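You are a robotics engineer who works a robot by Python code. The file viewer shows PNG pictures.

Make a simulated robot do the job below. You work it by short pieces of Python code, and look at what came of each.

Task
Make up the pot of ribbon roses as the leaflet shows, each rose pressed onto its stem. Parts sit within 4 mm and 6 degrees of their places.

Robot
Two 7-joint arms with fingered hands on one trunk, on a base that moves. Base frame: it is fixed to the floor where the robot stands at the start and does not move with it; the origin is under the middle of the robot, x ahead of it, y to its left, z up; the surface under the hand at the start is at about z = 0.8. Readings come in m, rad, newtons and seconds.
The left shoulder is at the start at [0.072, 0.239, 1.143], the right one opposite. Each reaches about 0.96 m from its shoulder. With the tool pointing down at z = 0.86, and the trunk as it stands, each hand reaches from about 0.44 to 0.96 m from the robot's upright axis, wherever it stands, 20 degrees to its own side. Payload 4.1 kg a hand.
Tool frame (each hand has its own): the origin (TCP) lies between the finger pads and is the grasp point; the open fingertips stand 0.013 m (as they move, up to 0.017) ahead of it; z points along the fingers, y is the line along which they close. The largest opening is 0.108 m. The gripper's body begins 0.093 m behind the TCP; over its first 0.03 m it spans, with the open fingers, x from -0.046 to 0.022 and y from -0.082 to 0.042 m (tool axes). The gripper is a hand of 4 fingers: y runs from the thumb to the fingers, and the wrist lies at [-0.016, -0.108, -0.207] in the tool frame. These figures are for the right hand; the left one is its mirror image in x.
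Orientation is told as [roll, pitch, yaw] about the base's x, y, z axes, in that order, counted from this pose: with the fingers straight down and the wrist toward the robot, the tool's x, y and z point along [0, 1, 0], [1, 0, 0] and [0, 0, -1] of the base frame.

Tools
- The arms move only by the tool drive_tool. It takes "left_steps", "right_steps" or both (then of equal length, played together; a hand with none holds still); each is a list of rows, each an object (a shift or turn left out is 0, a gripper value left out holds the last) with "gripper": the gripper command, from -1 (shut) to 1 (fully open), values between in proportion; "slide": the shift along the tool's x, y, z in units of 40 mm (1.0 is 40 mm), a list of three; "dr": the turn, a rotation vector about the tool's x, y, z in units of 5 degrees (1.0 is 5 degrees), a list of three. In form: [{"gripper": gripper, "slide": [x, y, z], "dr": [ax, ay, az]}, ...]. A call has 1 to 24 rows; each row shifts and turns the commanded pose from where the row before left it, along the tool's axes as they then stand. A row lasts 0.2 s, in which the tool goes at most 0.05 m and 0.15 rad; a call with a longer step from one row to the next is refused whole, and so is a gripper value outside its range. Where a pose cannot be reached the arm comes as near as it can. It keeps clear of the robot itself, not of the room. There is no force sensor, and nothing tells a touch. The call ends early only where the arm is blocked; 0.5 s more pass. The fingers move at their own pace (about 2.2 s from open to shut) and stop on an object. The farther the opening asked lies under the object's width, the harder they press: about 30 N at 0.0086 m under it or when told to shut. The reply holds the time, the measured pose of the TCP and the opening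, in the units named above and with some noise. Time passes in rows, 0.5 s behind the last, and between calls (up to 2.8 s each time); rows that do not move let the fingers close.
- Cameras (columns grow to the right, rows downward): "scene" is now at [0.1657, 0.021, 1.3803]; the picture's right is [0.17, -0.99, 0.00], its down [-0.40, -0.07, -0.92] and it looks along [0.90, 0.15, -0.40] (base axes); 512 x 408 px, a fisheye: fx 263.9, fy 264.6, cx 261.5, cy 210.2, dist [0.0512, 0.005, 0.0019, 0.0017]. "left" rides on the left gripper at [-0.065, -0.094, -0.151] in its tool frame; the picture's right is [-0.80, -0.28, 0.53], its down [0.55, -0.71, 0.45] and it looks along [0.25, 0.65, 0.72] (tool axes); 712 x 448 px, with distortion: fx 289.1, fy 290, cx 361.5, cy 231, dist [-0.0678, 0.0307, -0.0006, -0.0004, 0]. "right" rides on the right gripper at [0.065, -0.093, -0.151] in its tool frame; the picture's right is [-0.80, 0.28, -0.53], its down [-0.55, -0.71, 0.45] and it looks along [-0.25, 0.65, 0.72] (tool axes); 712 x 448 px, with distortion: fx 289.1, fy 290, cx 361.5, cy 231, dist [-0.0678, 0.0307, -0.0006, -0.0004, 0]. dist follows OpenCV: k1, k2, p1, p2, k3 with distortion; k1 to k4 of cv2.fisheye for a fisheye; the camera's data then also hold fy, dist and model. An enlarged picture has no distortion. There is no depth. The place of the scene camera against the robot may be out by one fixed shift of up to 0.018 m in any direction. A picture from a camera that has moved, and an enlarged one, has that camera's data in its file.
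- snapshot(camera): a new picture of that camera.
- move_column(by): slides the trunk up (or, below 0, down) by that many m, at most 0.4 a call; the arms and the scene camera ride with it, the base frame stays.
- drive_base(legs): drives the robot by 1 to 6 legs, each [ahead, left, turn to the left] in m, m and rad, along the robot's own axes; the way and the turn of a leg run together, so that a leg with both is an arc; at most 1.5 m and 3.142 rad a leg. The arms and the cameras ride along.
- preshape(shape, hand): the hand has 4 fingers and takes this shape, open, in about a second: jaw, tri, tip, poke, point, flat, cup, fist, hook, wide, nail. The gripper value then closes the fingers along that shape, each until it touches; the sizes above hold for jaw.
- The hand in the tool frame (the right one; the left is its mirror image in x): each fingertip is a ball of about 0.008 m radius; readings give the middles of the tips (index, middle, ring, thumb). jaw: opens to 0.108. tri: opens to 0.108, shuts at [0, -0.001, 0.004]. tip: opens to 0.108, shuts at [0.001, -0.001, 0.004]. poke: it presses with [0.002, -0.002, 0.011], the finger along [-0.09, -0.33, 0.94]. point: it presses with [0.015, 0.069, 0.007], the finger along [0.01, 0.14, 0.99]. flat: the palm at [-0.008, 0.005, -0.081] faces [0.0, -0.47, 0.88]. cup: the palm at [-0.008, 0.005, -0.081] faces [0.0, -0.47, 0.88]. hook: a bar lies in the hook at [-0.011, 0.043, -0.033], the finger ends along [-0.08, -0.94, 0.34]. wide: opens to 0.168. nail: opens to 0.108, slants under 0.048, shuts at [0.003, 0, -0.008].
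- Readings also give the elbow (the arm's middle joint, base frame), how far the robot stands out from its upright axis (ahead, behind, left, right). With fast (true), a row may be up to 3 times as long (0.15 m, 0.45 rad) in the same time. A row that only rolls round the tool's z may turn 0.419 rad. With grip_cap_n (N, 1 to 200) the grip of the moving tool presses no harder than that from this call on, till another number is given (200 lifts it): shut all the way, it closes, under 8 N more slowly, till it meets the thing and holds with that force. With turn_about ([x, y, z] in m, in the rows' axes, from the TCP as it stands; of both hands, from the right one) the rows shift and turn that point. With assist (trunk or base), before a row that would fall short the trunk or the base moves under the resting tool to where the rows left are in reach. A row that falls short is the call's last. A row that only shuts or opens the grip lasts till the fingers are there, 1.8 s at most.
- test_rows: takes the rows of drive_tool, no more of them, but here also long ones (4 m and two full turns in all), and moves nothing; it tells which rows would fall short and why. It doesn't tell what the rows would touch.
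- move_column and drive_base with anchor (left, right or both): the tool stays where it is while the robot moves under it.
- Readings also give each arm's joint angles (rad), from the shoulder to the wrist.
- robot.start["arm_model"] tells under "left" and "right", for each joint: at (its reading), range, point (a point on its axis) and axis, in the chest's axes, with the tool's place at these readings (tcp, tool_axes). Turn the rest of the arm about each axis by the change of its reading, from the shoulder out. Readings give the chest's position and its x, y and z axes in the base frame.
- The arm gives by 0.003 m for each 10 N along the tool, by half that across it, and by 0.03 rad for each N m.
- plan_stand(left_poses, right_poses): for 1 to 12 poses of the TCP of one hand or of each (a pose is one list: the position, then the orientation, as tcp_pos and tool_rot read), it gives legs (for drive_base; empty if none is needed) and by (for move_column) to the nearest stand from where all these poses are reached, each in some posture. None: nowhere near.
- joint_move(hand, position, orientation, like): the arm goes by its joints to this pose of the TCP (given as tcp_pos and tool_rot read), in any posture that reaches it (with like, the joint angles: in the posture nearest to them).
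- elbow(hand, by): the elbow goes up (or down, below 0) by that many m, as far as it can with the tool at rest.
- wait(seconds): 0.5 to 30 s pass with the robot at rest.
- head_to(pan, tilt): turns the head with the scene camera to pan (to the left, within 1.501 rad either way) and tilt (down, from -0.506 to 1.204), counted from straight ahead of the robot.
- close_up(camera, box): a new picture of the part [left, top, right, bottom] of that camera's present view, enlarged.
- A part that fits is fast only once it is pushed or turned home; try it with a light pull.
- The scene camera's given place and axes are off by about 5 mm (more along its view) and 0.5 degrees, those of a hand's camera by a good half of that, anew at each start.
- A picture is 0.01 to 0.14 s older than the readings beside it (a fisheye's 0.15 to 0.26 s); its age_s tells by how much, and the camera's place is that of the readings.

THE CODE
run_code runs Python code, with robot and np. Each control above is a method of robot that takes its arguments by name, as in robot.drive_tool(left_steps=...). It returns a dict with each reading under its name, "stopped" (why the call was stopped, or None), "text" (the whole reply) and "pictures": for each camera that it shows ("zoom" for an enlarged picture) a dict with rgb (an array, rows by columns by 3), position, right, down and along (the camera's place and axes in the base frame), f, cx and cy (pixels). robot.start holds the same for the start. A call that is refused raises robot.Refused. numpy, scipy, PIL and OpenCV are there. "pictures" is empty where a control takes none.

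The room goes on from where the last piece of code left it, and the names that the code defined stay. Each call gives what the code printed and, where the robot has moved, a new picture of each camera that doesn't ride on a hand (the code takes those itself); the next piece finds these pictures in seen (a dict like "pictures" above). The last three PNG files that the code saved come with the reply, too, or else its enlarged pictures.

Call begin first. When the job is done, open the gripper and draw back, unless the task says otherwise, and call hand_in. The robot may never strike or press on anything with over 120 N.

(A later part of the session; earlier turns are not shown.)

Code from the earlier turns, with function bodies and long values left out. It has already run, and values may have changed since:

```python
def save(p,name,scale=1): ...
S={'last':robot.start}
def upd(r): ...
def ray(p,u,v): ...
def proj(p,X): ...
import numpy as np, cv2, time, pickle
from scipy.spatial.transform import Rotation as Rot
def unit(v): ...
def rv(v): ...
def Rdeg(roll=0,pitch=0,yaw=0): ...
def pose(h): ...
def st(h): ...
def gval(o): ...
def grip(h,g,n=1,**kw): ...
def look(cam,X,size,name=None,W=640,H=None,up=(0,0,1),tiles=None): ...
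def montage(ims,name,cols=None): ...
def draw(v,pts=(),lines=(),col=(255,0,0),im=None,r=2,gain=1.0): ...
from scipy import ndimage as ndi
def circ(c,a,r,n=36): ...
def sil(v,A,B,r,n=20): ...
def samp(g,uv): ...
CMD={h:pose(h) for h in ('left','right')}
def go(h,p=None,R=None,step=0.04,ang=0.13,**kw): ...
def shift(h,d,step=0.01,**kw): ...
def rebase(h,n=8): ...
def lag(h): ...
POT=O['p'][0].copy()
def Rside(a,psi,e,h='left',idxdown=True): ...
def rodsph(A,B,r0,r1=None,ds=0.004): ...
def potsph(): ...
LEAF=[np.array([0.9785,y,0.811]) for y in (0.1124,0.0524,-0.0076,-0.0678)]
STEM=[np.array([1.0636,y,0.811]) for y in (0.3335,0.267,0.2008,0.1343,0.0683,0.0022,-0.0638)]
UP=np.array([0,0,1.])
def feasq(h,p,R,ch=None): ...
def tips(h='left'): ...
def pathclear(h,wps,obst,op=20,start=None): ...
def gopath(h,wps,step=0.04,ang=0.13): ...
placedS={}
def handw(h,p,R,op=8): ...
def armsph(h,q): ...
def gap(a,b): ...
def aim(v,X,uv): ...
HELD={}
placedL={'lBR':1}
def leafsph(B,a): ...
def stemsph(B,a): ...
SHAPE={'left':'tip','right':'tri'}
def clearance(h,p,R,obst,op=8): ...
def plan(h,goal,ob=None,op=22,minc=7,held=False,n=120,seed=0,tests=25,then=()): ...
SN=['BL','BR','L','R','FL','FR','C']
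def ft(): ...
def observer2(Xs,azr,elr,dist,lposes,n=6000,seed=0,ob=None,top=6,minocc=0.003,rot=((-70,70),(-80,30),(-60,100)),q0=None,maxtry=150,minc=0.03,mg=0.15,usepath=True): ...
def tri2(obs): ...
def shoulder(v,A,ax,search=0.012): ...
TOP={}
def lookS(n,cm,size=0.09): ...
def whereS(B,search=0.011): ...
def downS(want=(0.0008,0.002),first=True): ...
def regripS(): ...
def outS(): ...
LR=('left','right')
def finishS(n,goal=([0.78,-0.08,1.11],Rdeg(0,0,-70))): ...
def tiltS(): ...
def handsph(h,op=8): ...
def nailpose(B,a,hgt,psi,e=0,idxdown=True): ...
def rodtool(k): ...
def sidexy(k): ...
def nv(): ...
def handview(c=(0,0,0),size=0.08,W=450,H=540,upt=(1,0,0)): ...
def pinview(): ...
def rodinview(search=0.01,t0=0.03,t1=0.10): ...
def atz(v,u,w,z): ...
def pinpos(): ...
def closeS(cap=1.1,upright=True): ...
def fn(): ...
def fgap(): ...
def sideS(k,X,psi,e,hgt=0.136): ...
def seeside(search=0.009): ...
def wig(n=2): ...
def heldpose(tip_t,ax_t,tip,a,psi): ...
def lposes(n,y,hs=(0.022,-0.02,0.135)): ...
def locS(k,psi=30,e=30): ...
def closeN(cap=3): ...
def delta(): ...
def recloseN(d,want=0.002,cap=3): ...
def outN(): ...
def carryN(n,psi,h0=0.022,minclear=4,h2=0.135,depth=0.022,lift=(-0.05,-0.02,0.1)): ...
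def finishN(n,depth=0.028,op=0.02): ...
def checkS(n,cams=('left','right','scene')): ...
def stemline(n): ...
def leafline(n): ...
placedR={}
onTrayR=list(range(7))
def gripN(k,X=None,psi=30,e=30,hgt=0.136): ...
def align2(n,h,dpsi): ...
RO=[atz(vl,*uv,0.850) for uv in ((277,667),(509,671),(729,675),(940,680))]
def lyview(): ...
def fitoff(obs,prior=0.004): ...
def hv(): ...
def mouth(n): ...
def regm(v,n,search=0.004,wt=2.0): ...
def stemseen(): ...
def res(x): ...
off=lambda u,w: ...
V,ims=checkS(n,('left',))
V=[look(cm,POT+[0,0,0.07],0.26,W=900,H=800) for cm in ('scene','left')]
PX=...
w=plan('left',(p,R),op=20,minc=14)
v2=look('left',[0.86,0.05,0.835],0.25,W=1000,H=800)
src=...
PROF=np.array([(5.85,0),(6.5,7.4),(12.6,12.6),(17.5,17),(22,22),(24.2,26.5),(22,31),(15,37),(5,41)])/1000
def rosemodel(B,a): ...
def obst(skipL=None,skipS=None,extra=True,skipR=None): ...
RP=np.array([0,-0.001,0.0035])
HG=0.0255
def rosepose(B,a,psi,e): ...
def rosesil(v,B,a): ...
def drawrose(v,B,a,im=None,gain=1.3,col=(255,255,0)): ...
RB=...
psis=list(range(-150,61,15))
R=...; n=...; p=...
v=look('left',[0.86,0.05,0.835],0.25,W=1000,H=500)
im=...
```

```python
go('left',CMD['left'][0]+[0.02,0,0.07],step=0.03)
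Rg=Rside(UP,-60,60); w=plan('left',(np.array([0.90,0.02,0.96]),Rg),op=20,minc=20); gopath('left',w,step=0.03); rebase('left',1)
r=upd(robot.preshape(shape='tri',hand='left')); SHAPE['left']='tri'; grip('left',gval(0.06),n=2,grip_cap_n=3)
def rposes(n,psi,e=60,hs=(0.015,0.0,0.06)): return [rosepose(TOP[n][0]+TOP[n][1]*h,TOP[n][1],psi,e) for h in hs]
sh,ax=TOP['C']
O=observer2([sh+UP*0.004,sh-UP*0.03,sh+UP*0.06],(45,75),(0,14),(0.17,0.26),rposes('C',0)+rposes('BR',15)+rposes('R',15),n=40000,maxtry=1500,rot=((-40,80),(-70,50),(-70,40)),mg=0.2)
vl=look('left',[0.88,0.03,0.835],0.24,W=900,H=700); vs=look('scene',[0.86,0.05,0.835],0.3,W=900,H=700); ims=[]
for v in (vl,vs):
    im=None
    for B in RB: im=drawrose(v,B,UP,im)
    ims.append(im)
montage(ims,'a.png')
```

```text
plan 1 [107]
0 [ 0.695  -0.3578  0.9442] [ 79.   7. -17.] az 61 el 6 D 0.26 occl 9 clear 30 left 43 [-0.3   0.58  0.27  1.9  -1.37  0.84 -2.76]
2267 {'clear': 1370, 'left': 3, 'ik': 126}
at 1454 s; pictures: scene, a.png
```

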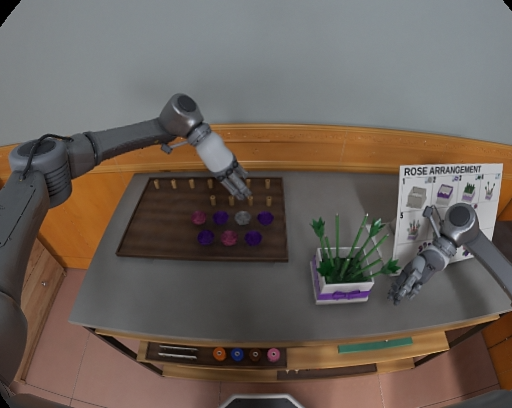

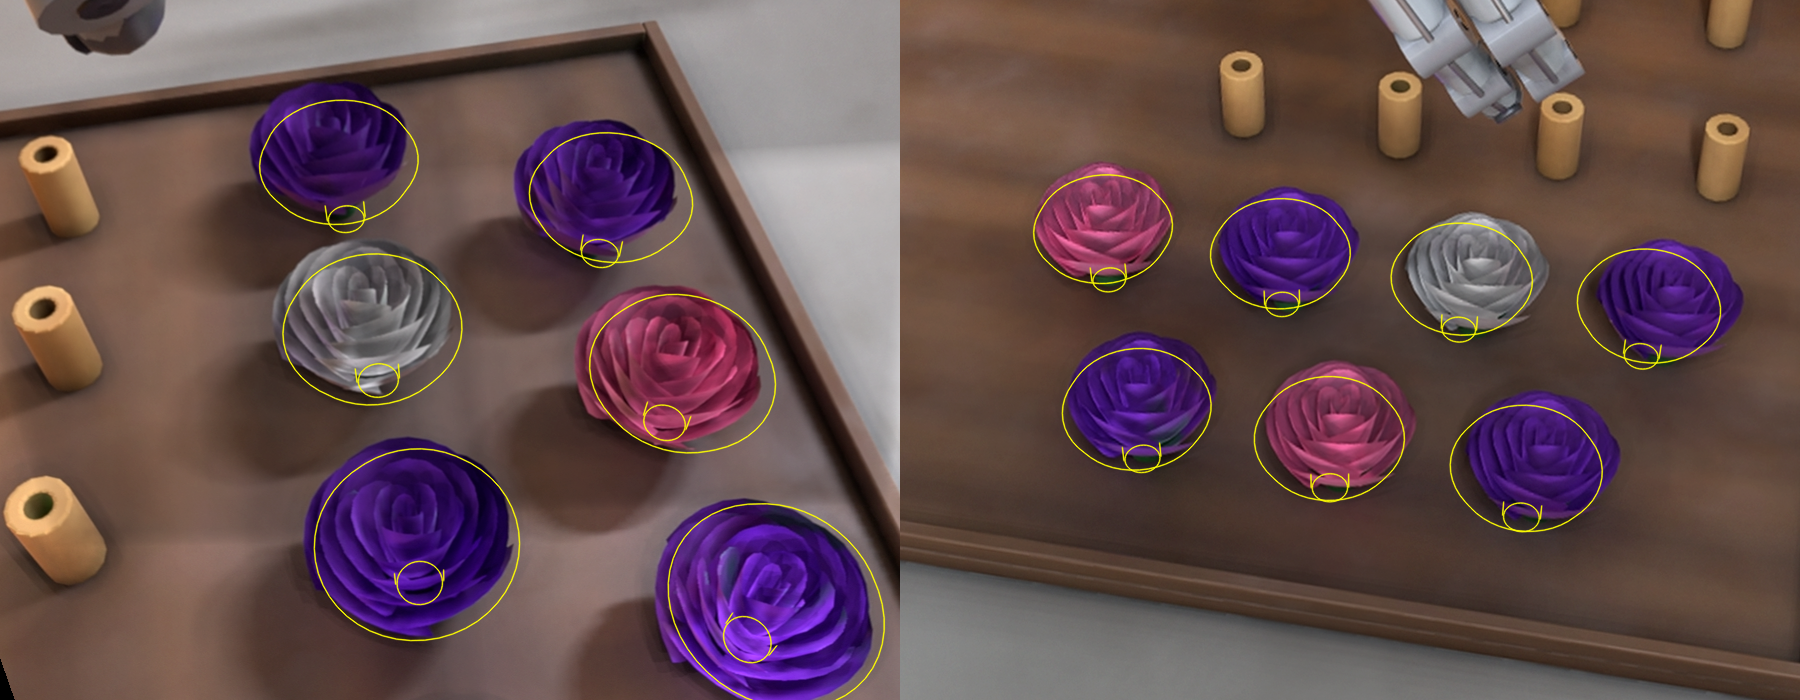

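```python
src='''
def rosemask(v):
    L=np.log(cv2.GaussianBlur(v['rgb'].astype(np.float32),(0,0),1.2)+6); return np.clip(((L[...,2]-L[...,1])+0.09)/0.06,0,1)*(v['rgb'].max(2)>3)
def fitrose(V,B,a=UP,search=0.008,free_z=False):
    M=[rosemask(v) for v in V]; rings=[]
    for v in V:
        P=rosesil(v,B,a); P=np.r_[P,P[:1]]; s=np.r_[0,np.cumsum(np.linalg.norm(np.diff(P,axis=0),axis=1))]; t=np.linspace(0,s[-1],60)[:-1]; P=np.c_[np.interp(t,s,P[:,0]),np.interp(t,s,P[:,1])]
        c=P.mean(0); nrm=(P-c)/np.linalg.norm(P-c,axis=1)[:,None]; k=v['f']/np.linalg.norm(B-v['position'])/1000; C=B+a*0.026
        rings.append(([P-nrm*k*x for x in (0.5,1.5,2.5)],[P+nrm*k*x for x in (0.5,1.5,2.5)],C,proj(v,C)[0]))
    def sc(d):
        q=0
        for v,m,(I,O,C,c0) in zip(V,M,rings):
            o=proj(v,C+d)[0]-c0; q+=np.mean([samp(m,x+o).mean() for x in I])-np.mean([samp(m,x+o).mean() for x in O])
        return q/len(V)
    best=np.zeros(3)
    for st_,rg in ((0.002,search),(0.0007,0.0021),(0.00025,0.00075)):
        t=np.arange(-rg,rg+1e-9,st_); tz=t[np.abs(t)<=0.0041] if free_z else [0]
        G=[best+np.array([x,y,z]) for x in t for y in t for z in tz]; q=[sc(g) for g in G]; best=G[int(np.argmax(q))]
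    return B+best,max(q)
'''
open('lib17.py','a').write(src); exec(src)
for j in range(7):
    B,q=fitrose([vs],RB[j]); s='scene %s %.2f'%((B[:2]*1e3).round(1),q)
    if j in (1,2,3,5,6): B2,q2=fitrose([vl,vs],B,free_z=True,search=0.004); s+=' both %s %.2f'%((B2*1e3).round(1),q2)
    print(j,s); RB[j]=B
O=observer2([sh+UP*0.004,sh-UP*0.03,sh+UP*0.06],(25,75),(0,16),(0.17,0.30),rposes('C',0),n=60000,maxtry=4000,rot=((-20,110),(-70,50),(-70,30)),mg=0.12,top=8)
ims=[]
for v in (vl,vs):
    im=None
    for B in RB: im=drawrose(v,B,UP,im)
    ims.append(im)
montage(ims,'a.png')
```

```text
0 scene [906.2 146.2] 0.67
1 scene [905.8  80.3] 0.53 both [902.5  79.7 812.1] 0.36
2 scene [904.   13.5] 0.79 both [901.3  13.5 811.4] 0.59
3 scene [903.8 -52.3] 0.61 both [899.6 -52.3 812.9] 0.51
4 scene [831.  114.5] 0.59
5 scene [829.8  48.2] 0.57 both [828.2  47.8 810.9] 0.33
6 scene [829.  -18.5] 0.56 both [826.2 -18.  812.3] 0.45
0 [ 0.7406 -0.3739  0.9801] [ 35. -36. -22.] az 38 el 12 D 0.17 occl 8 clear 32 left 85 [-0.29  0.86  0.25  2.31 -2.61  0.59 -2.21]
1 [ 0.7367 -0.374   0.982 ] [ 34. -32. -18.] az 40 el 16 D 0.18 occl 8 clear 34 left 84 [-0.29  0.92  0.26  2.29 -2.45  0.61 -2.29]
2 [ 0.5372 -0.2384  0.955 ] [92. 47.  2.] az 40 el 10 D 0.24 occl 8 clear 45 left 145 [-0.55  0.77  0.1   2.25 -1.39  0.97 -2.04]
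3 [ 0.5629 -0.2085  0.9547] [98. 43. -4.] az 33 el 7 D 0.23 occl 8 clear 39 left 130 [-0.55  0.64  0.03  2.29 -1.55  0.79 -1.96]
4 [ 0.5471 -0.2766  0.9436] [103.  44.  21.] az 55 el 2 D 0.25 occl 9 clear 41 left 147 [-0.43  0.76  0.08  1.99 -1.13  1.21 -2.33]
5 [ 0.5597 -0.2306  0.9688] [103.  49.   3.] az 42 el 9 D 0.23 occl 8 clear 34 left 125 [-0.54  0.71  0.08  2.26 -1.4   0.88 -1.92]
6 [ 0.7096 -0.367   0.951 ] [ 39. -16.  -6.] az 50 el 15 D 0.21 occl 8 clear 31 left 113 [-0.27  0.9   0.24  2.08 -1.78  0.74 -2.84]
7 [ 0.7253 -0.3812  0.9886] [ 37. -38. -25.] az 35 el 11 D 0.19 occl 8 clear 47 left 98 [-0.36  0.83  0.3   2.36 -2.66  0.57 -2.18]
6705 {'clear': 1278, 'path': 4}
at 1454 s; pictures: scene, a.png
```

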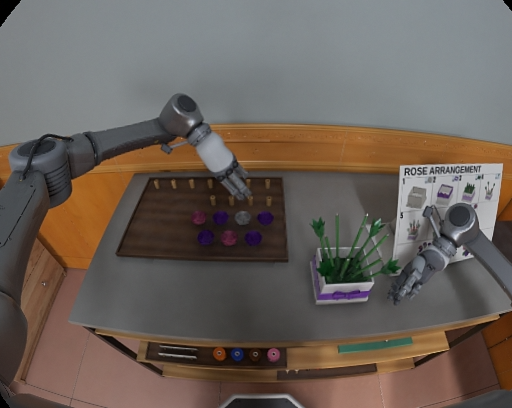

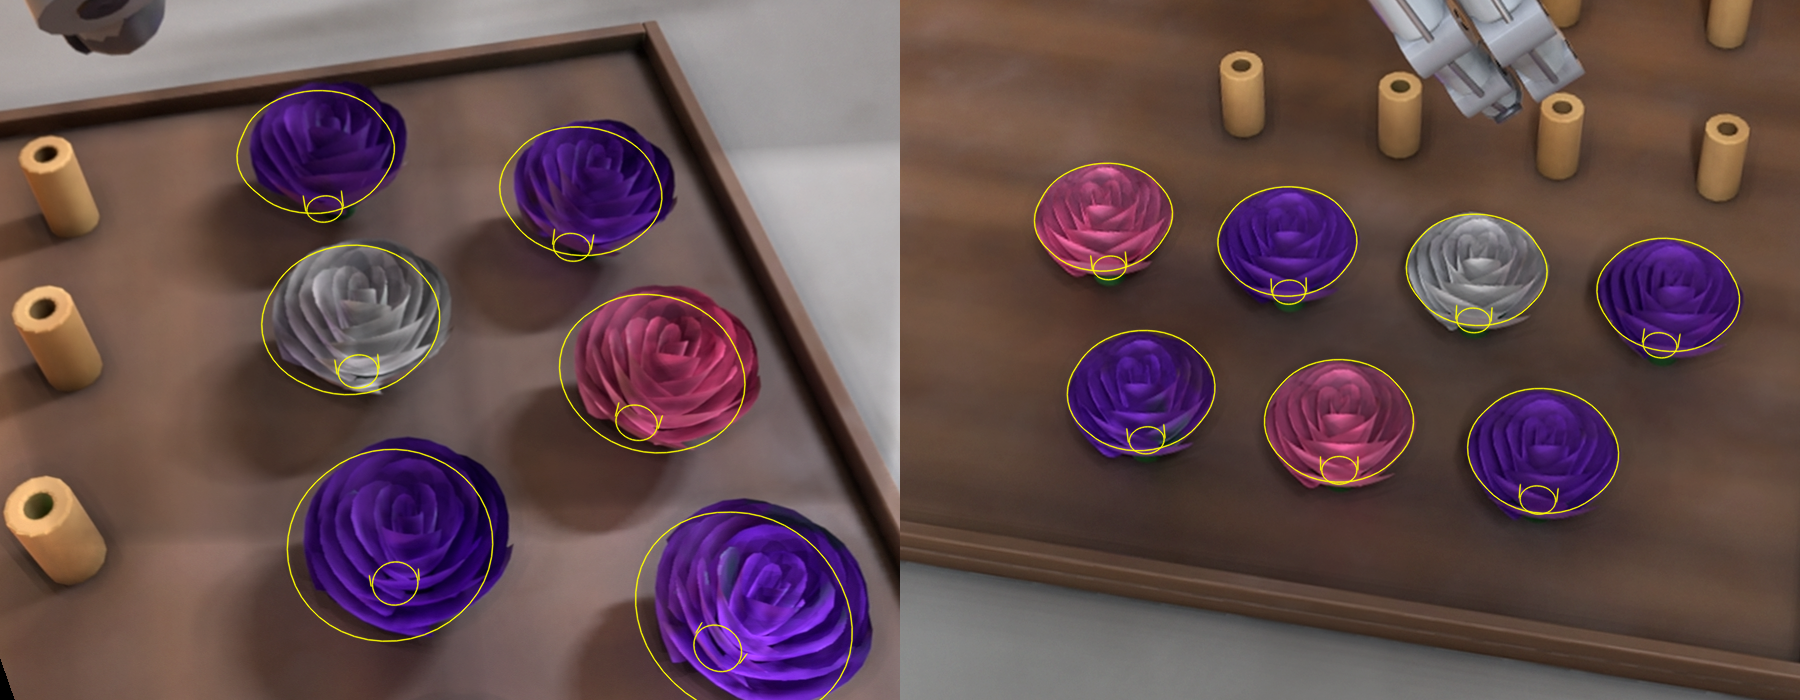

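```python
for j in range(7): RB[j]=RB[j]-[0.0035,0,0]
p,R,q=O[4]; print(pathclear('right',[(p,R)],obst(),10)); gopath('right',[(p,R)],step=0.02,ang=0.1); rebase('right',1); st('right')
v=look('right',sh-UP*0.01,0.2,W=800,H=600); ir=draw(v,[],[circ(*TOP[k],0.003) for k in SN],gain=1.3)
src='''
def overR(j,psi=-65,e=60,op=0.058):
    B=RB[j]; pg,Rg=rosepose(B,UP,psi,e); ob=obst(skipR=j)
    print('clear',[round(gap(handw('left',pg+UP*h,Rg,op*1000),ob)*1e3) for h in (0,0.01,0.02,0.04)])
    w=plan('left',(pg+UP*0.04,Rg),op=op*1000,then=[(pg,Rg)],minc=8); grip('left',gval(op),n=2); gopath('left',w,step=0.03); rebase('left',1); go('left',pg+UP*0.035,Rg); rebase('left',2)
    HELD.update(kind='R',j=j,B=B,pg=pg,Rg=Rg)
def seeR(size=0.1):
    B=HELD['B']; V=[look(cm,B+UP*0.03,size,W=520,H=520) for cm in ('left','scene')]; T=tips()[[0,1,3]]
    return V,[drawrose(v,B,UP,draw(v,T,gain=1.3)) for v in V]
'''
open('lib17.py','a').write(src); exec(src)
overR(2); V,ims=seeR(); montage(ims,'a.png'); montage([ir],'b.png'); print(fitrose(V[:1],RB[2]),ft())
```

```text
[37]
right p [ 0.5481 -0.2745  0.9432] rpy [102.1   44.63  20.8 ] open 0.0101 q [-0.426, 0.75, 0.084, 1.995, -1.14, 1.222, -2.325] t 1456.9
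clear [6, 10, 14, 27]
plan 1 [25]
(array([0.9009, 0.0122, 0.8085]), np.float32(0.37080938)) [[-8.5, 36.1, 5.2], [8.7, 36.9, 4.3], [4.2, -37.0, 2.7]]
at 1459 s; pictures: scene, a.png, b.png
```

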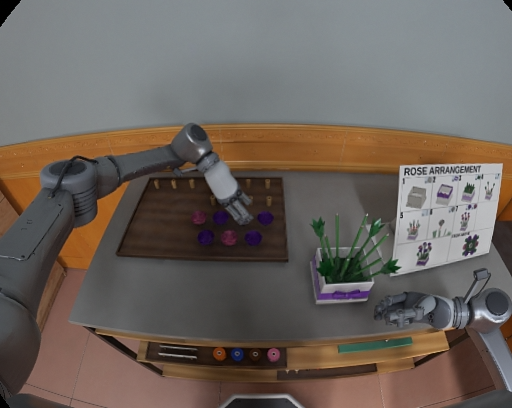

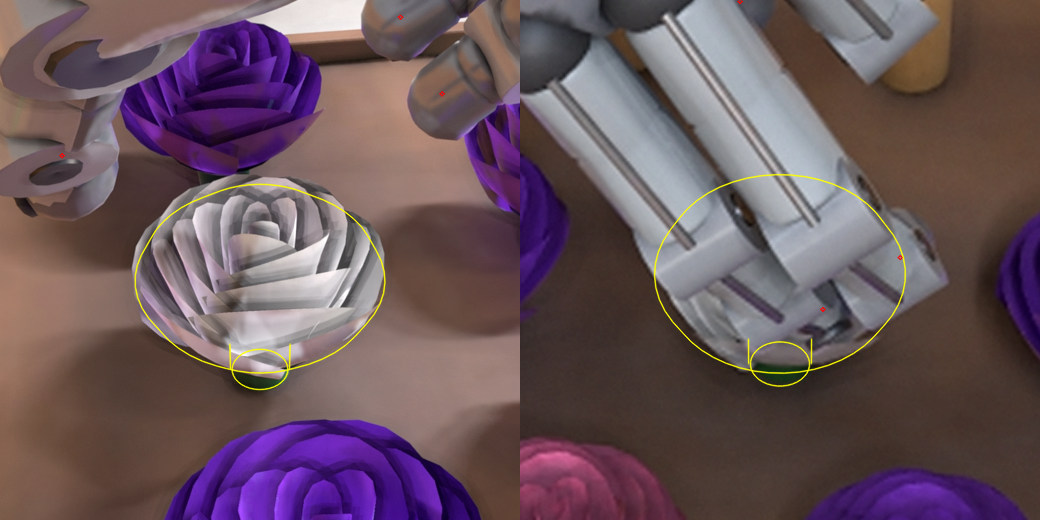

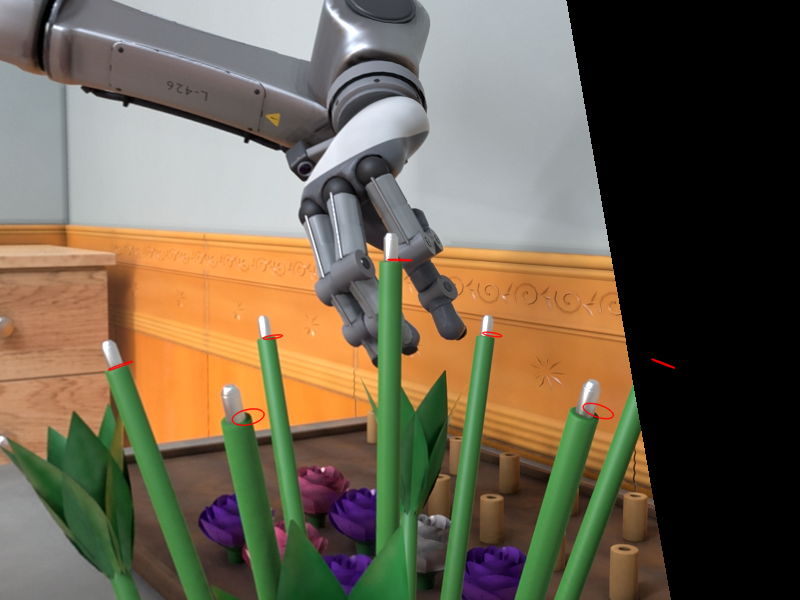

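```python
pg,Rg=HELD['pg']+[0,-0.0006,0.001],HELD['Rg']
go('left',pg+UP*0.012,Rg,step=0.01); rebase('left',3); go('left',pg,Rg,step=0.006); print(lag('left'))
def rv1(): return draw(handview(RP-np.array([0.5,0,-0.866])*0.004,0.085,W=480,H=480,upt=(0.5,0,-0.866))[0],[],gain=1.3)
V,ims=seeR(); i0=rv1()
r=grip('left',-1,n=3,grip_cap_n=3); print(r['left_opening'],ft()); i1=rv1()
montage([ims[0][20:500,20:500],i0,i1],'a.png')
```

```text
[ 0.2 -0.1 -1.5]
0.0406 [[-10.5, 26.2, 5.3], [8.5, 27.5, 3.5], [2.0, -29.5, 2.8]]
at 1463 s; pictures: scene, a.png
```

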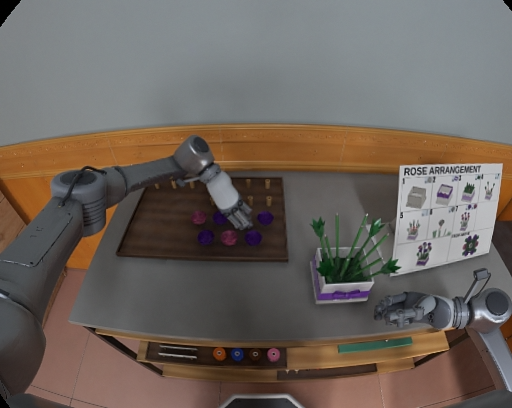

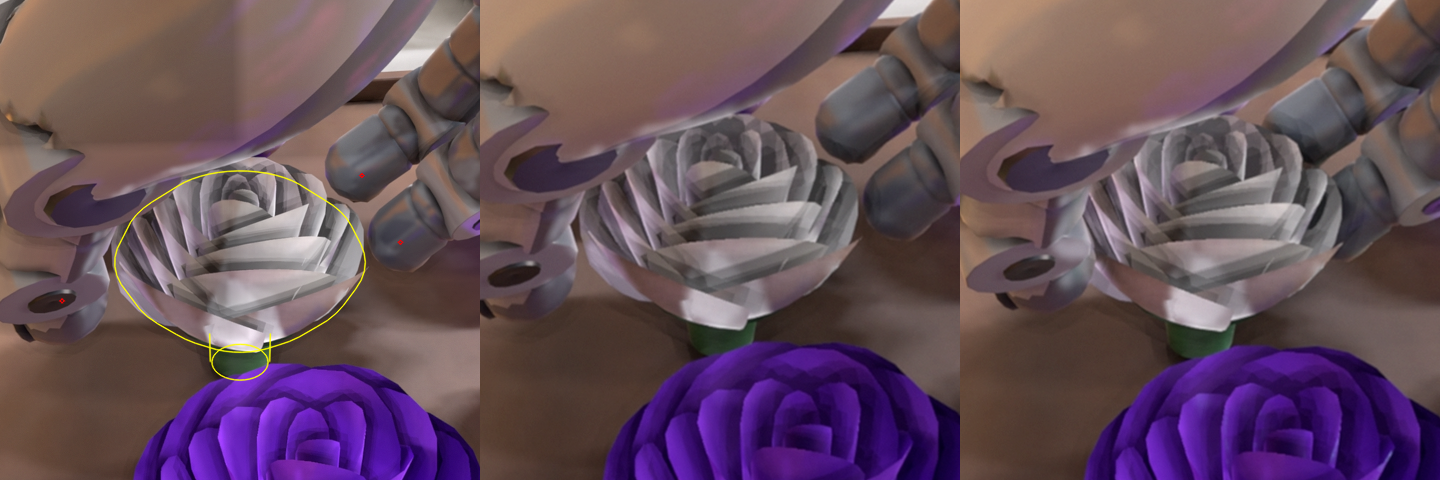

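```python
r=grip('left',-1,n=3,grip_cap_n=10); print(r['left_opening'],ft()); i0=rv1()
p,R=pose('left'); HELD.update(tip=R.T@(HELD['B']-p),ax=R.T@UP); print(HELD['tip'])
shift('left',[0,0,0.015],step=0.005); print(ft()); i1=rv1(); shift('left',[0,0,0.05],step=0.012); print(ft()); i2=rv1(); onTrayR.remove(2)
montage([i0,i1,i2],'a.png'); save(look('scene',RB[2],0.12,W=500,H=400),'b.png')
```

```text
0.0382 [[-9.2, 24.6, 3.4], [9.9, 27.1, 4.1], [1.7, -29.1, 3.2]]
[-0.0135 -0.0014  0.0246]
[[-9.2, 24.6, 3.4], [9.9, 27.1, 4.1], [1.7, -29.1, 3.2]]
[[-9.2, 24.6, 3.4], [9.9, 27.1, 4.1], [1.7, -29.1, 3.2]]
at 1467 s; pictures: scene, a.png, b.png
```

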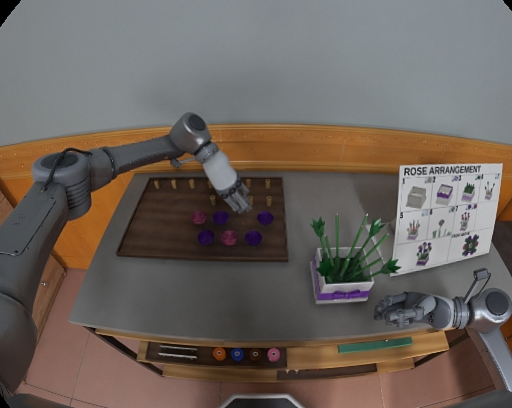

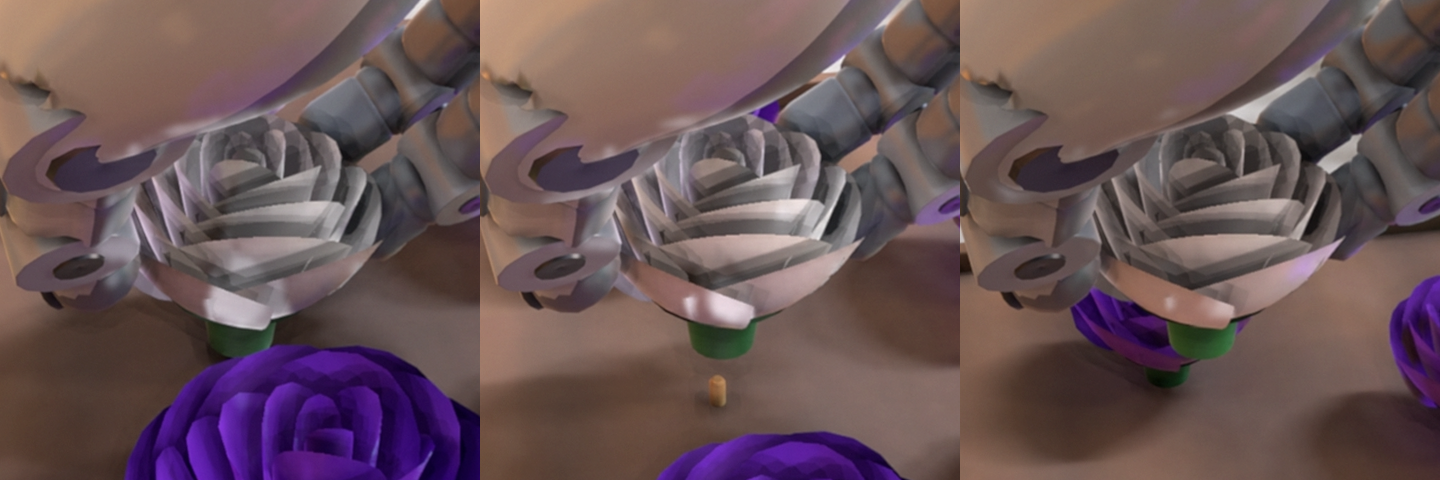

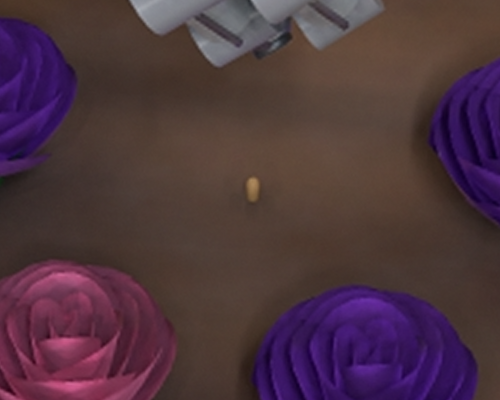

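```python
src='''
def rodclear(wps,ob,L=0.135,start=None):
    p,R=start if start is not None else CMD['left']; c=[]
    for p1,R1 in wps:
        p1=np.array(p1,float); w=Rot.from_matrix(R.T@R1).as_rotvec(); n=int(max(np.linalg.norm(p1-p)/0.01,np.linalg.norm(w)/0.05))+1; g=[]
        for i in range(1,n+1):
            Ri=R@rv(w*i/n); A=p+(p1-p)*i/n+Ri@HELD['tip']; a=Ri@HELD['ax']
            g.append(gap(rosemodel(A,a) if HELD['kind']=='R' else stemsph(A,a),ob))
        c.append(round(min(g)*1000)); p,R=p1,R1
    return c
def hpR(n,h,psi): sh,ax=TOP[n]; return heldpose(HELD['tip'],HELD['ax'],sh+ax*h,ax,psi)
def rightsph(): return np.concatenate([handw('right',*CMD['right']),armsph('right',np.array(S['last']['right_joint angles']))])
'''
open('lib17.py','a').write(src); exec(src)
n='C'; hi=hpR(n,0.085,0); ob=np.r_[obst(),rightsph()]
shift('left',[0,0,0.12],step=0.03)
w=plan('left',hi,ob,op=42,minc=20,held=True,then=[hpR(n,0.02,0),hpR(n,-0.01,0)]); gopath('left',w,step=0.035); rebase('left',1); print(ft())
p,R=pose('left'); A=p+R@HELD['tip']; v=look('right',A+UP*0.012,0.075,W=700,H=700); montage([drawrose(v,A,R@HELD['ax'],gain=1.6),draw(look('right',A,0.025,W=700,H=700),[],gain=2.5)],'a.png')
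```

```text
plan 1 [75]
[[-9.2, 24.6, 3.4], [9.5, 27.2, 5.0], [1.7, -29.1, 3.2]]
at 1471 s; pictures: scene, a.png
```

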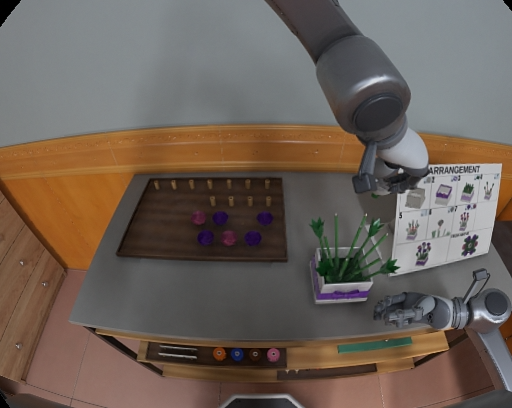

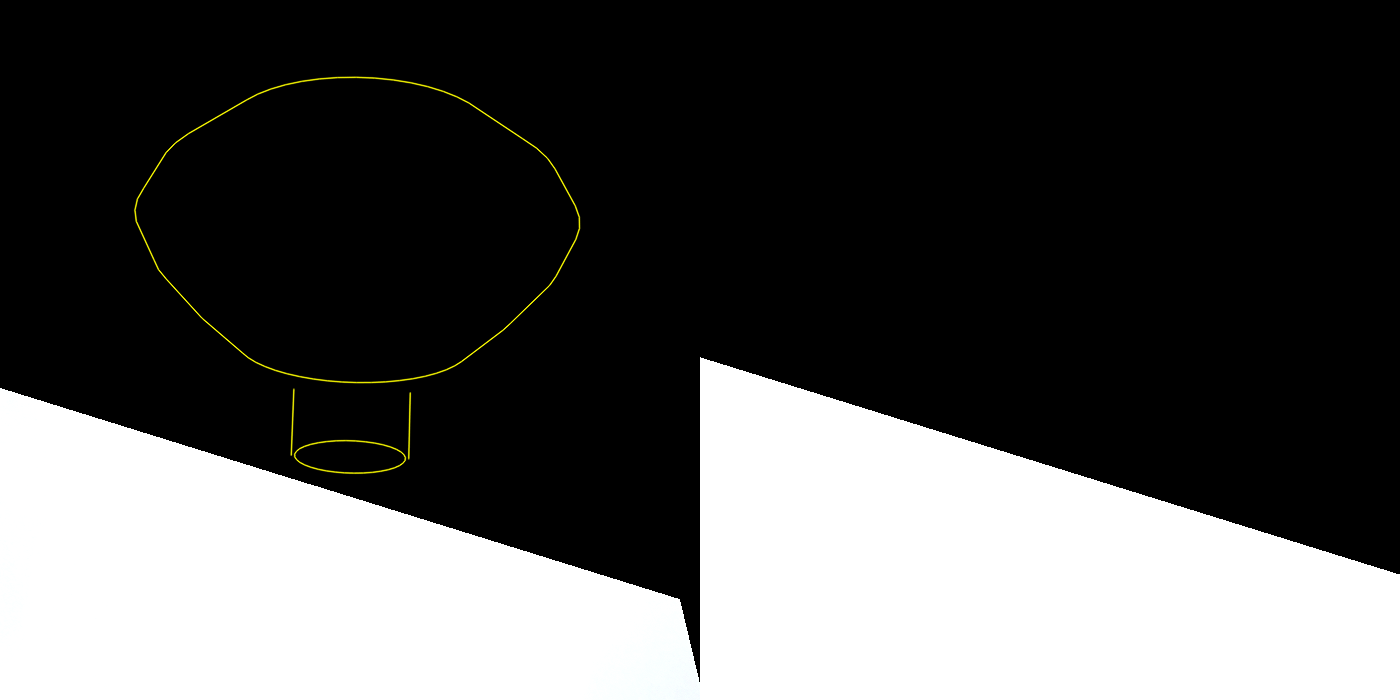

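```python
go('left',*hpR(n,0.055,0),step=0.02); rebase('left',2)
p,R=pose('left'); A=p+R@HELD['tip']; i0=draw(look('right',A+UP*0.003,0.03,W=600,H=600),[],gain=1.8)
go('left',*hpR(n,0.02,0),step=0.015); rebase('left',3); p,R=pose('left'); A=p+R@HELD['tip']; sh,ax=TOP[n]
V=[look(cm,sh+ax*0.018,0.08,W=600,H=600,up=ax) for cm in LR]
montage([i0]+[drawrose(v,A,R@HELD['ax'],draw(v,[sh+ax*0.0075],[circ(sh,ax,0.003)],gain=1.4)) for v in V],'a.png')
```

```text
at 1474 s; pictures: scene, a.png
```

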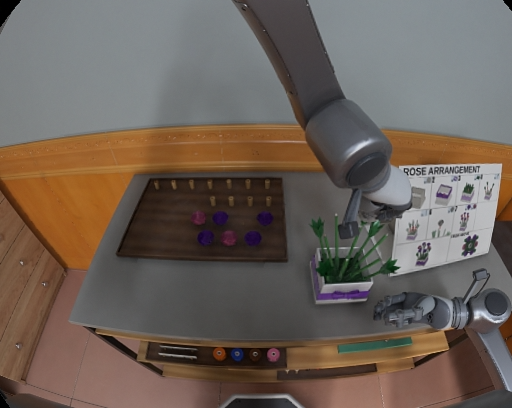

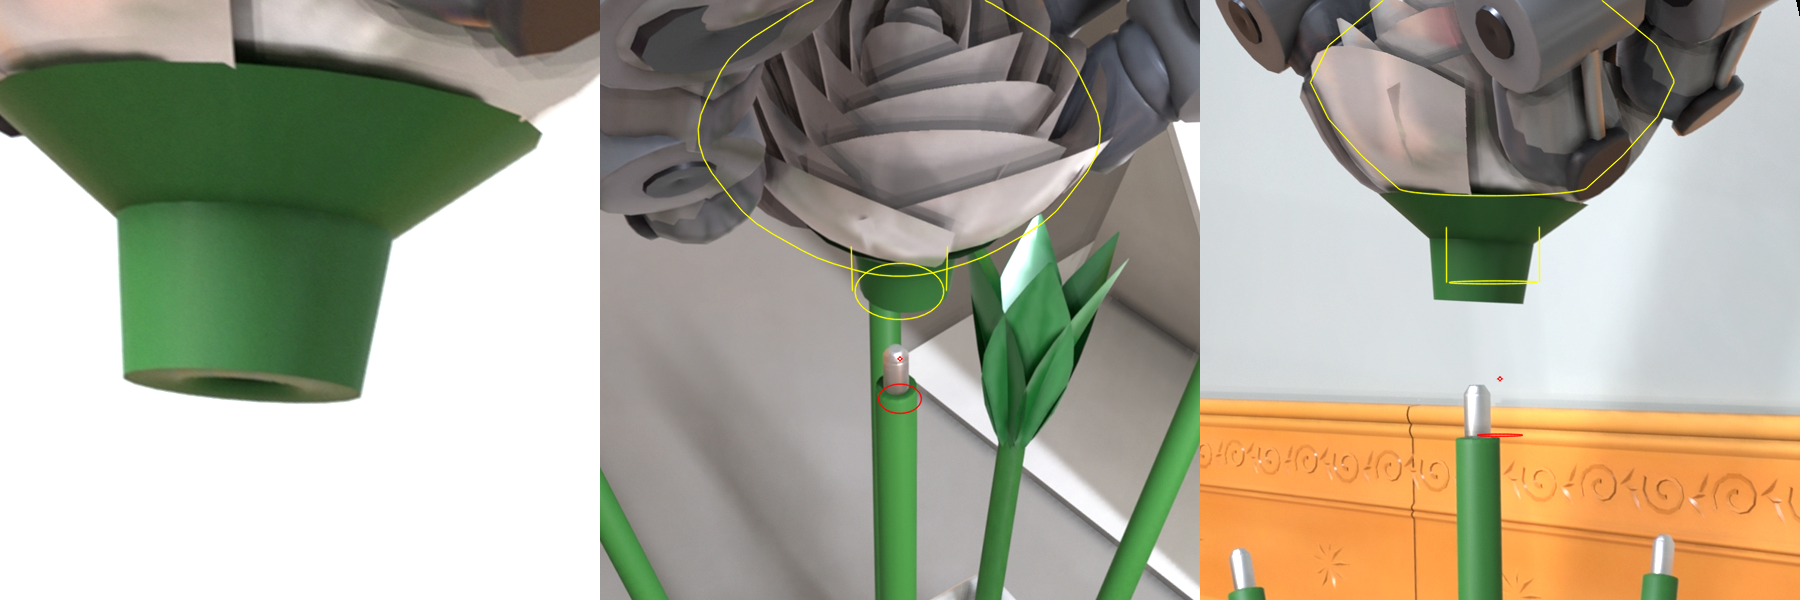

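```python
src='''
def feats(v):
    L=np.log(cv2.GaussianBlur(v['rgb'].astype(np.float32),(0,0),0.9)+8); return L,np.clip((L[...,1]-np.maximum(L[...,0],L[...,2])-0.05)/0.2,0,1)
def _I(g,P,D): return ndi.map_coordinates(g,[(P[None,:,1]+D[:,1:2]),(P[None,:,0]+D[:,0:1])],order=1,mode='nearest')
def _E(L,Pi,Po,D): return np.tanh(2*np.sqrt(sum((_I(L[...,k],Pi,D)-_I(L[...,k],Po,D))**2 for k in range(3))))
def _best(sc,s,c0=(0,0)):
    t=np.arange(-s,s+1,1.5); D=np.array(np.meshgrid(t,t)).reshape(2,-1).T+c0; b=D[sc(D).argmax()]
    t=np.arange(-2,2.1,0.25); D=b+np.array(np.meshgrid(t,t)).reshape(2,-1).T; q=sc(D); j=q.argmax(); return D[j],float(q[j])
def findpin(v,sh,ax,search=0.006,pin=True):
    L,G=feats(v); s=unit(np.cross(ax,sh-v['position'])); los=unit(sh-v['position']); w=unit(np.cross(s,ax)); w*=np.sign(w@los)*np.sign(-(los@ax)+1e-9); k=v['f']/np.linalg.norm(sh-v['position'])
    P=lambda hs,os:proj(v,np.array([sh+ax*h/1e3+s*o/1e3 for h in hs for o in os])); hs=np.arange(-1.5,-14,-1.5); hp=np.arange(2,5.6,0.8); hp2=np.arange(1,6,0.7)
    si,so=P(hs,(-2.6,2.6)),P(hs,(-3.3,3.3)); pi,po=P(hp,(-1.35,1.35)),P(hp,(-2.1,2.1)); pc=P(hp2,(-1,0,1))
    se=abs(los@ax); ce=np.sqrt(1-se**2); up=lambda o,d:proj(v,np.array([sh+s*x/1e3+ax*(np.sqrt(8.4-x*x)*se+d)/ce/1e3 for x in o]))
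    ti,to=up((-2.4,2.4),-0.45),up((-2.4,2.4),0.45); dn=lambda d:proj(v,np.array([sh+s*x/1e3+ax*(-np.sqrt(3.06-x*x)*se+d)/ce/1e3 for x in (-1,0,1)])); bi,bo=dn(0.5),dn(-0.5)
    def sc(D):
        q=(_E(L,si,so,D)*_I(G,si,D)).mean(1)
        if pin: q=q+0.5*_E(L,pi,po,D).mean(1)+0.7*(1-_I(G,pc,D)).mean(1)+0.5*(_I(G,ti,D)-_I(G,to,D)).mean(1)+0.7*(_I(G,bo,D)-_I(G,bi,D)).mean(1)
        return q
    d,q=_best(sc,search*k); return proj(v,sh)[0]+d,q,d/k*1e3
def calyxpts(v,A,a):
    P=np.concatenate([proj(v,circ(A+a*h,a,r,64)[:-1]) for r,h in ((0.00595,0),(0.0068,0.0083))]); H=cv2.convexHull(P.astype(np.float32))[:,0].astype(float); H=np.r_[H,H[:1]]
    s=np.r_[0,np.cumsum(np.linalg.norm(np.diff(H,axis=0),axis=1))]; t=np.linspace(0,s[-1],80)[:-1]; Q=np.c_[np.interp(t,s,H[:,0]),np.interp(t,s,H[:,1])]
    T=np.roll(Q,-1,0)-np.roll(Q,1,0); N=np.c_[T[:,1],-T[:,0]]; N/=np.linalg.norm(N,axis=1)[:,None]; N*=np.sign(((Q-Q.mean(0))*N).sum(1))[:,None]
    body=np.concatenate([proj(v,circ(A+a*h,a,r,32)[:-1]) for r,h in ((0.0075,0.0078),(0.014,0.0125),(0.0185,0.0135),(0.024,0.026))]); Hb=cv2.convexHull(body.astype(np.float32))
    ok=np.array([cv2.pointPolygonTest(Hb,(float(x),float(y)),False)<0 for x,y in Q]); return Q[ok],N[ok]
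def findcalyx(v,A,a,search=0.006):
    L,G=feats(v); k=v['f']/np.linalg.norm(A-v['position']); Q,N=calyxpts(v,A,a); e=0.00038*k; los=unit(A-v['position']); s=unit(np.cross(a,los)); c=proj(v,A)[0]
    Pi,Po=Q-N*e,Q+N*e
    d,q=_best(lambda D:(_E(L,Pi,Po,D)*_I(G,Pi,D)*(1-0.4*_I(G,Po,D))).mean(1),search*k); th=None
    if abs(los@a)<0.42:
        best=(-1,0,d); hs=np.linspace(0.009,0.0122,6)
        for t in np.radians(np.arange(-8,8.1,0.5)):
            a2=unit(a+s*np.tan(t)); s2=unit(np.cross(a2,los)); Q,N=calyxpts(v,A,a2); Pi,Po=Q-N*e,Q+N*e
            cone=lambda o:proj(v,np.array([A+a2*(h-o*0.77)+s2*sg*(0.0068+(h-0.0083)*1.35+o*0.64) for h in hs for sg in (-1,1)])); Pi=np.r_[Pi,cone(-0.0004),cone(-0.0004)]; Po=np.r_[Po,cone(0.0004),cone(0.0004)]
            tt=np.arange(-4,4.1,0.5); D=d+np.array(np.meshgrid(tt,tt)).reshape(2,-1).T; qq=(_E(L,Pi,Po,D)*_I(G,Pi,D)*(1-0.4*_I(G,Po,D))).mean(1); j=qq.argmax()
            if qq[j]>best[0]: best=(float(qq[j]),t,D[j])
        q,th,d=best
    return c+d,q,d/k*1e3,th,s
def measR(n,cams=('left','right'),search=0.006,tilt=True,pin=True,show=True,name='a.png'):
    sh,ax=TOP[n]; p,R=pose('left'); A=p+R@HELD['tip']; a=R@HELD['ax']; V=[]; obs=[]; info=[]
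    for cm in cams:
        v=look(cm,sh+ax*0.008,0.06,W=480,H=520,up=ax); uv,q,d=findpin(v,sh,ax,search,pin); v=aim(v,sh,uv); cu,q2,d2,th,s=findcalyx(v,A,a,search+0.002); V.append(v); obs.append((v,*cu))
        if th is not None and tilt: a=unit(a+s*np.tan(th))
        info.append('%s pin %.2f %s socket %.2f %s %s'%(cm,q,d.round(1),q2,d2.round(1),'' if th is None else 'turn %.1f'%np.degrees(th)))
    A,e=tri2(obs); h=(A-sh)@ax; lat=A-sh-h*ax; ang=np.degrees(np.linalg.norm(np.cross(a,ax)))
    print('  ',' | '.join(info)); print('socket above shoulder %.1f, sideways'%(h*1e3),(lat*1e3).round(1),'|%.2f| tilt %.1f, miss'%(np.linalg.norm(lat)*1e3,ang),e)
    HELD.update(tip=R.T@(A-p),ax=R.T@a,w=(A,a),h=h,lat=lat,ang=ang)
    HELD['ims']=[draw(v,[A],[circ(A,a,0.00595),[A,A+a*0.03]]+list(sil(v,A,A+a*0.008,0.0064,2)),col=(255,255,0),im=draw(v,[sh+ax*0.007],[circ(sh,ax,0.003)],gain=1.3)) for v in V]
    if show: montage(HELD['ims'],name)
    return V
def alignR(n,h,rot=True,gain=1.0,step=0.005):
    sh,ax=TOP[n]; A,a=HELD['w']; p,R=CMD['left']; Q=rv(np.cross(a,ax)) if rot else np.eye(3)
    return go('left',sh+ax*h+(1-gain)*HELD['lat']+Q@(p-A),Q@R,step=step,ang=0.04)
'''
open('lib17.py','a').write(src); exec(src)
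V=measR('C')
```

```text
left pin 2.99 [-0.7 -2. ] socket 0.78 [1.3 1. ]  | right pin 3.12 [-2.9  0.4] socket 0.98 [0.9 1.9] turn -3.0
socket above shoulder 18.4, sideways [-0.8 -1.  -0. ] |1.29| tilt 2.8, miss [0.0, 0.0]
at 1474 s; pictures: a.png
```

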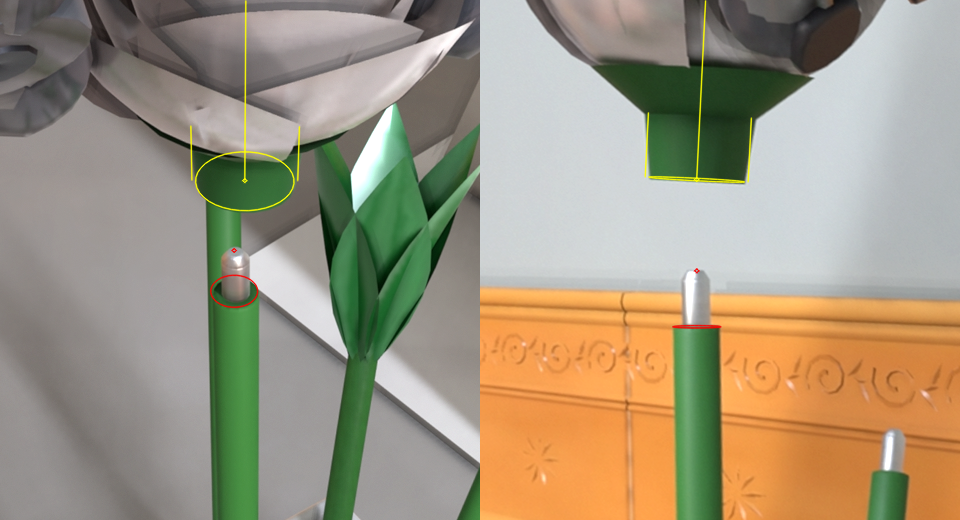

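```python
for k in SN: TOP[k]=(TOP[k][0],unit(TOP[k][0]-mouth(k)[0]-[0.0026,-0.0007,0]))
src='''
def servoR(n,h=0.0098,tol=0.0007,it=5,**kw):
    for i in range(it):
        alignR(n,h,rot=HELD['ang']>1.2,gain=0.85 if i else 1); measR(n,show=False,**kw)
        if np.linalg.norm(HELD['lat'])<tol and HELD['ang']<2 and HELD['h']<h+0.002: return True
    return False
'''
open('lib17.py','a').write(src); exec(src)
print(servoR('C')); montage(HELD['ims'],'a.png')
```

```text
left pin 2.65 [-1.5 -1.6] socket 0.85 [1.  0.8]  | right pin 3.13 [-3.   0.4] socket 0.97 [-1.4 -0. ] turn 0.0
socket above shoulder 10.4, sideways [-0.8 -0.2 -0. ] |0.80| tilt 0.2, miss [0.0, 0.0]
   left pin 2.67 [-1.5 -1.7] socket 0.85 [ 0.1 -0. ]  | right pin 3.15 [-3.   0.2] socket 0.97 [-0.2 -0. ] turn -0.5
socket above shoulder 10.4, sideways [-1.  -0.1 -0. ] |0.98| tilt 0.7, miss [0.1, 0.1]
   left pin 2.49 [-0.9 -0.4] socket 0.84 [-1.4 -0.7]  | right pin 3.18 [-3.1  0.2] socket 0.97 [ 0.4 -0.3] turn 0.0
socket above shoulder 9.5, sideways [0.5 0.9 0. ] |1.02| tilt 0.7, miss [0.1, 0.1]
   left pin 2.55 [-0.9 -0.3] socket 0.84 [ 0.2 -0.1]  | right pin 3.13 [-3.   0.4] socket 0.98 [-0.2 -0.1] turn 0.0
socket above shoulder 9.6, sideways [0.5 0.5 0. ] |0.70| tilt 0.7, miss [0.1, 0.1]
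   left pin 2.39 [-0.9 -0.3] socket 0.85 [-0.5 -0.2]  | right pin 3.15 [-3.   0.4] socket 0.97 [-0.  -0.2] turn 0.0
socket above shoulder 9.9, sideways [-0.5  0.8  0. ] |0.93| tilt 0.7, miss [0.0, 0.0]
False
at 1480 s; pictures: scene, a.png
```

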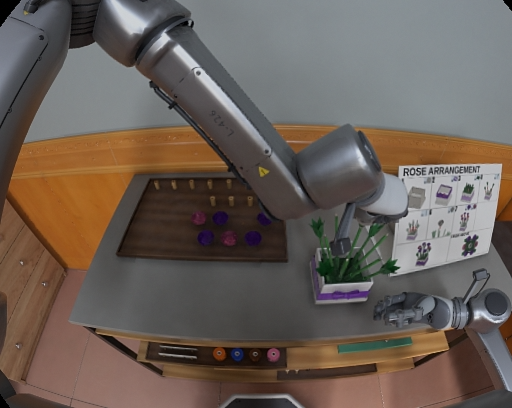

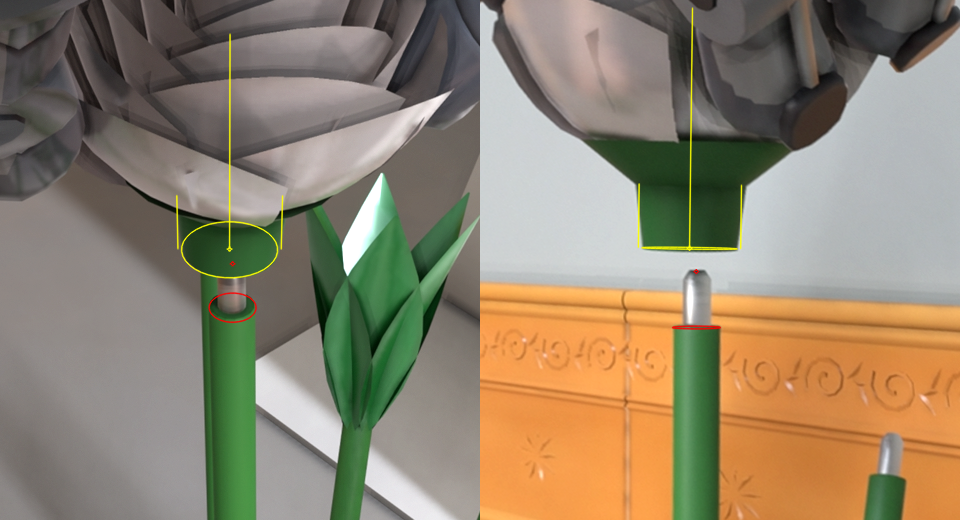

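```python
src='''
def gapview(n):
    sh,ax=TOP[n]; return look('right',sh+ax*0.008,0.045,W=330,H=440,up=ax)
def inview_slip():
    t,a=HELD['tip'],HELD['ax']; v,p,R=handview(t+a*0.008,0.06,W=330,H=440,upt=a); cu,q,d,th,s=findcalyx(v,p+R@t,R@a,0.005); return v,d.round(1)
def stepR(n,d,lat=0):
    sh,ax=TOP[n]; shift('left',-ax*d-HELD['lat']*lat,step=0.002); v=gapview(n); v2,sl=inview_slip(); p,R=pose('left')
    cu,q,dd,th,s=findcalyx(v,p+R@HELD['tip'],R@HELD['ax'],0.007); o,r_=ray(v,*cu); X=o+r_*((sh-o)@v['along'])/(r_@v['along'])
    print('down %.1f: socket at %.1f, side %.1f, lag %.1f, in hand'%(d*1e3,(X-sh)@ax*1e3,(X-sh)@s*1e3,lag('left')@ax),sl,S['last']['left_opening']); return draw(v,[],gain=1.3)
'''
open('lib17.py','a').write(src); exec(src)
ims=[stepR('C',0.0,0)]+[stepR('C',0.003,0.7)]+[stepR('C',0.002) for i in range(3)]; montage(ims,'a.png')
```

```text
down 0.0: socket at 9.5, side 3.9, lag 0.3, in hand [-0.7 -0.1] 0.0377
down 3.0: socket at 6.9, side 3.6, lag 0.7, in hand [-0.7 -0.1] 0.0374
down 2.0: socket at 4.0, side 3.2, lag -0.9, in hand [-0.6 -0.1] 0.0374
down 2.0: socket at 1.9, side 2.9, lag 0.2, in hand [-0.7 -0.2] 0.0374
down 2.0: socket at -0.0, side 2.7, lag -1.7, in hand [-0.7 -0.1] 0.0374
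at 1483 s; pictures: scene, a.png
```

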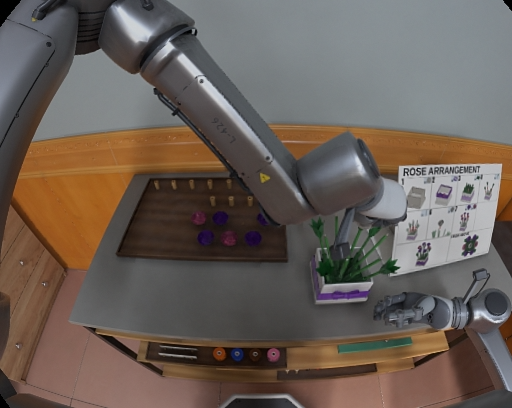

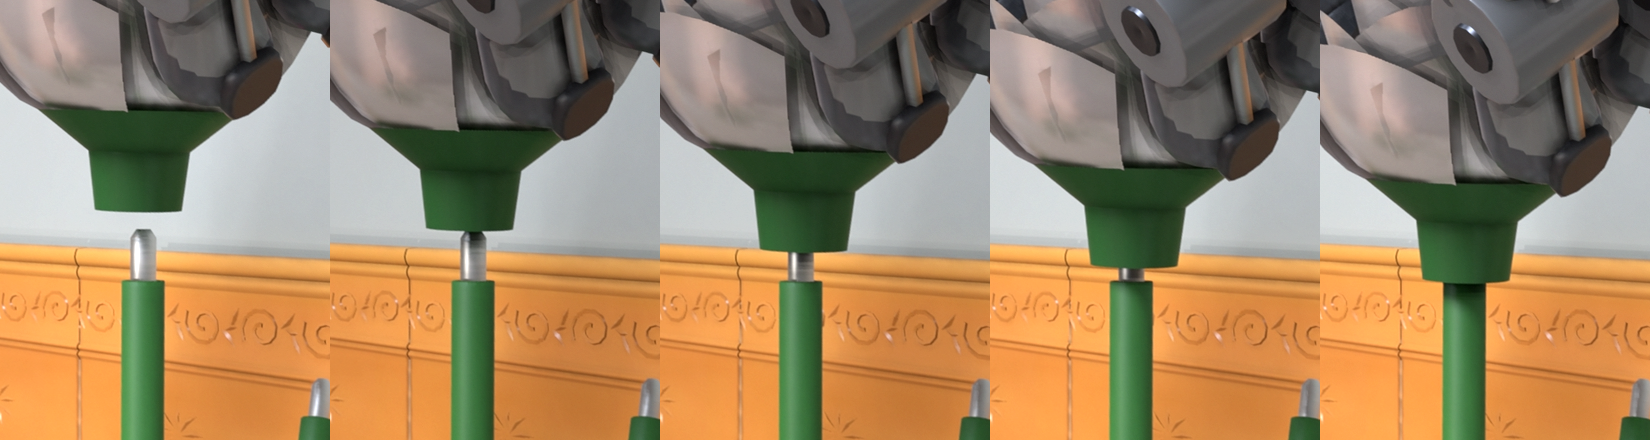

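```python
ims=[stepR('C',0.0015) for i in range(3)]; montage(ims,'a.png')
```

```text
down 1.5: socket at -0.3, side 2.6, lag 1.1, in hand [-0.1 -0.4] 0.0376
down 1.5: socket at -0.3, side 2.7, lag 2.3, in hand [ 0.1 -0.7] 0.0376
down 1.5: socket at -0.4, side 3.0, lag 2.6, in hand [ 0.  -1.2] 0.0376
at 1485 s; pictures: scene, a.png
```

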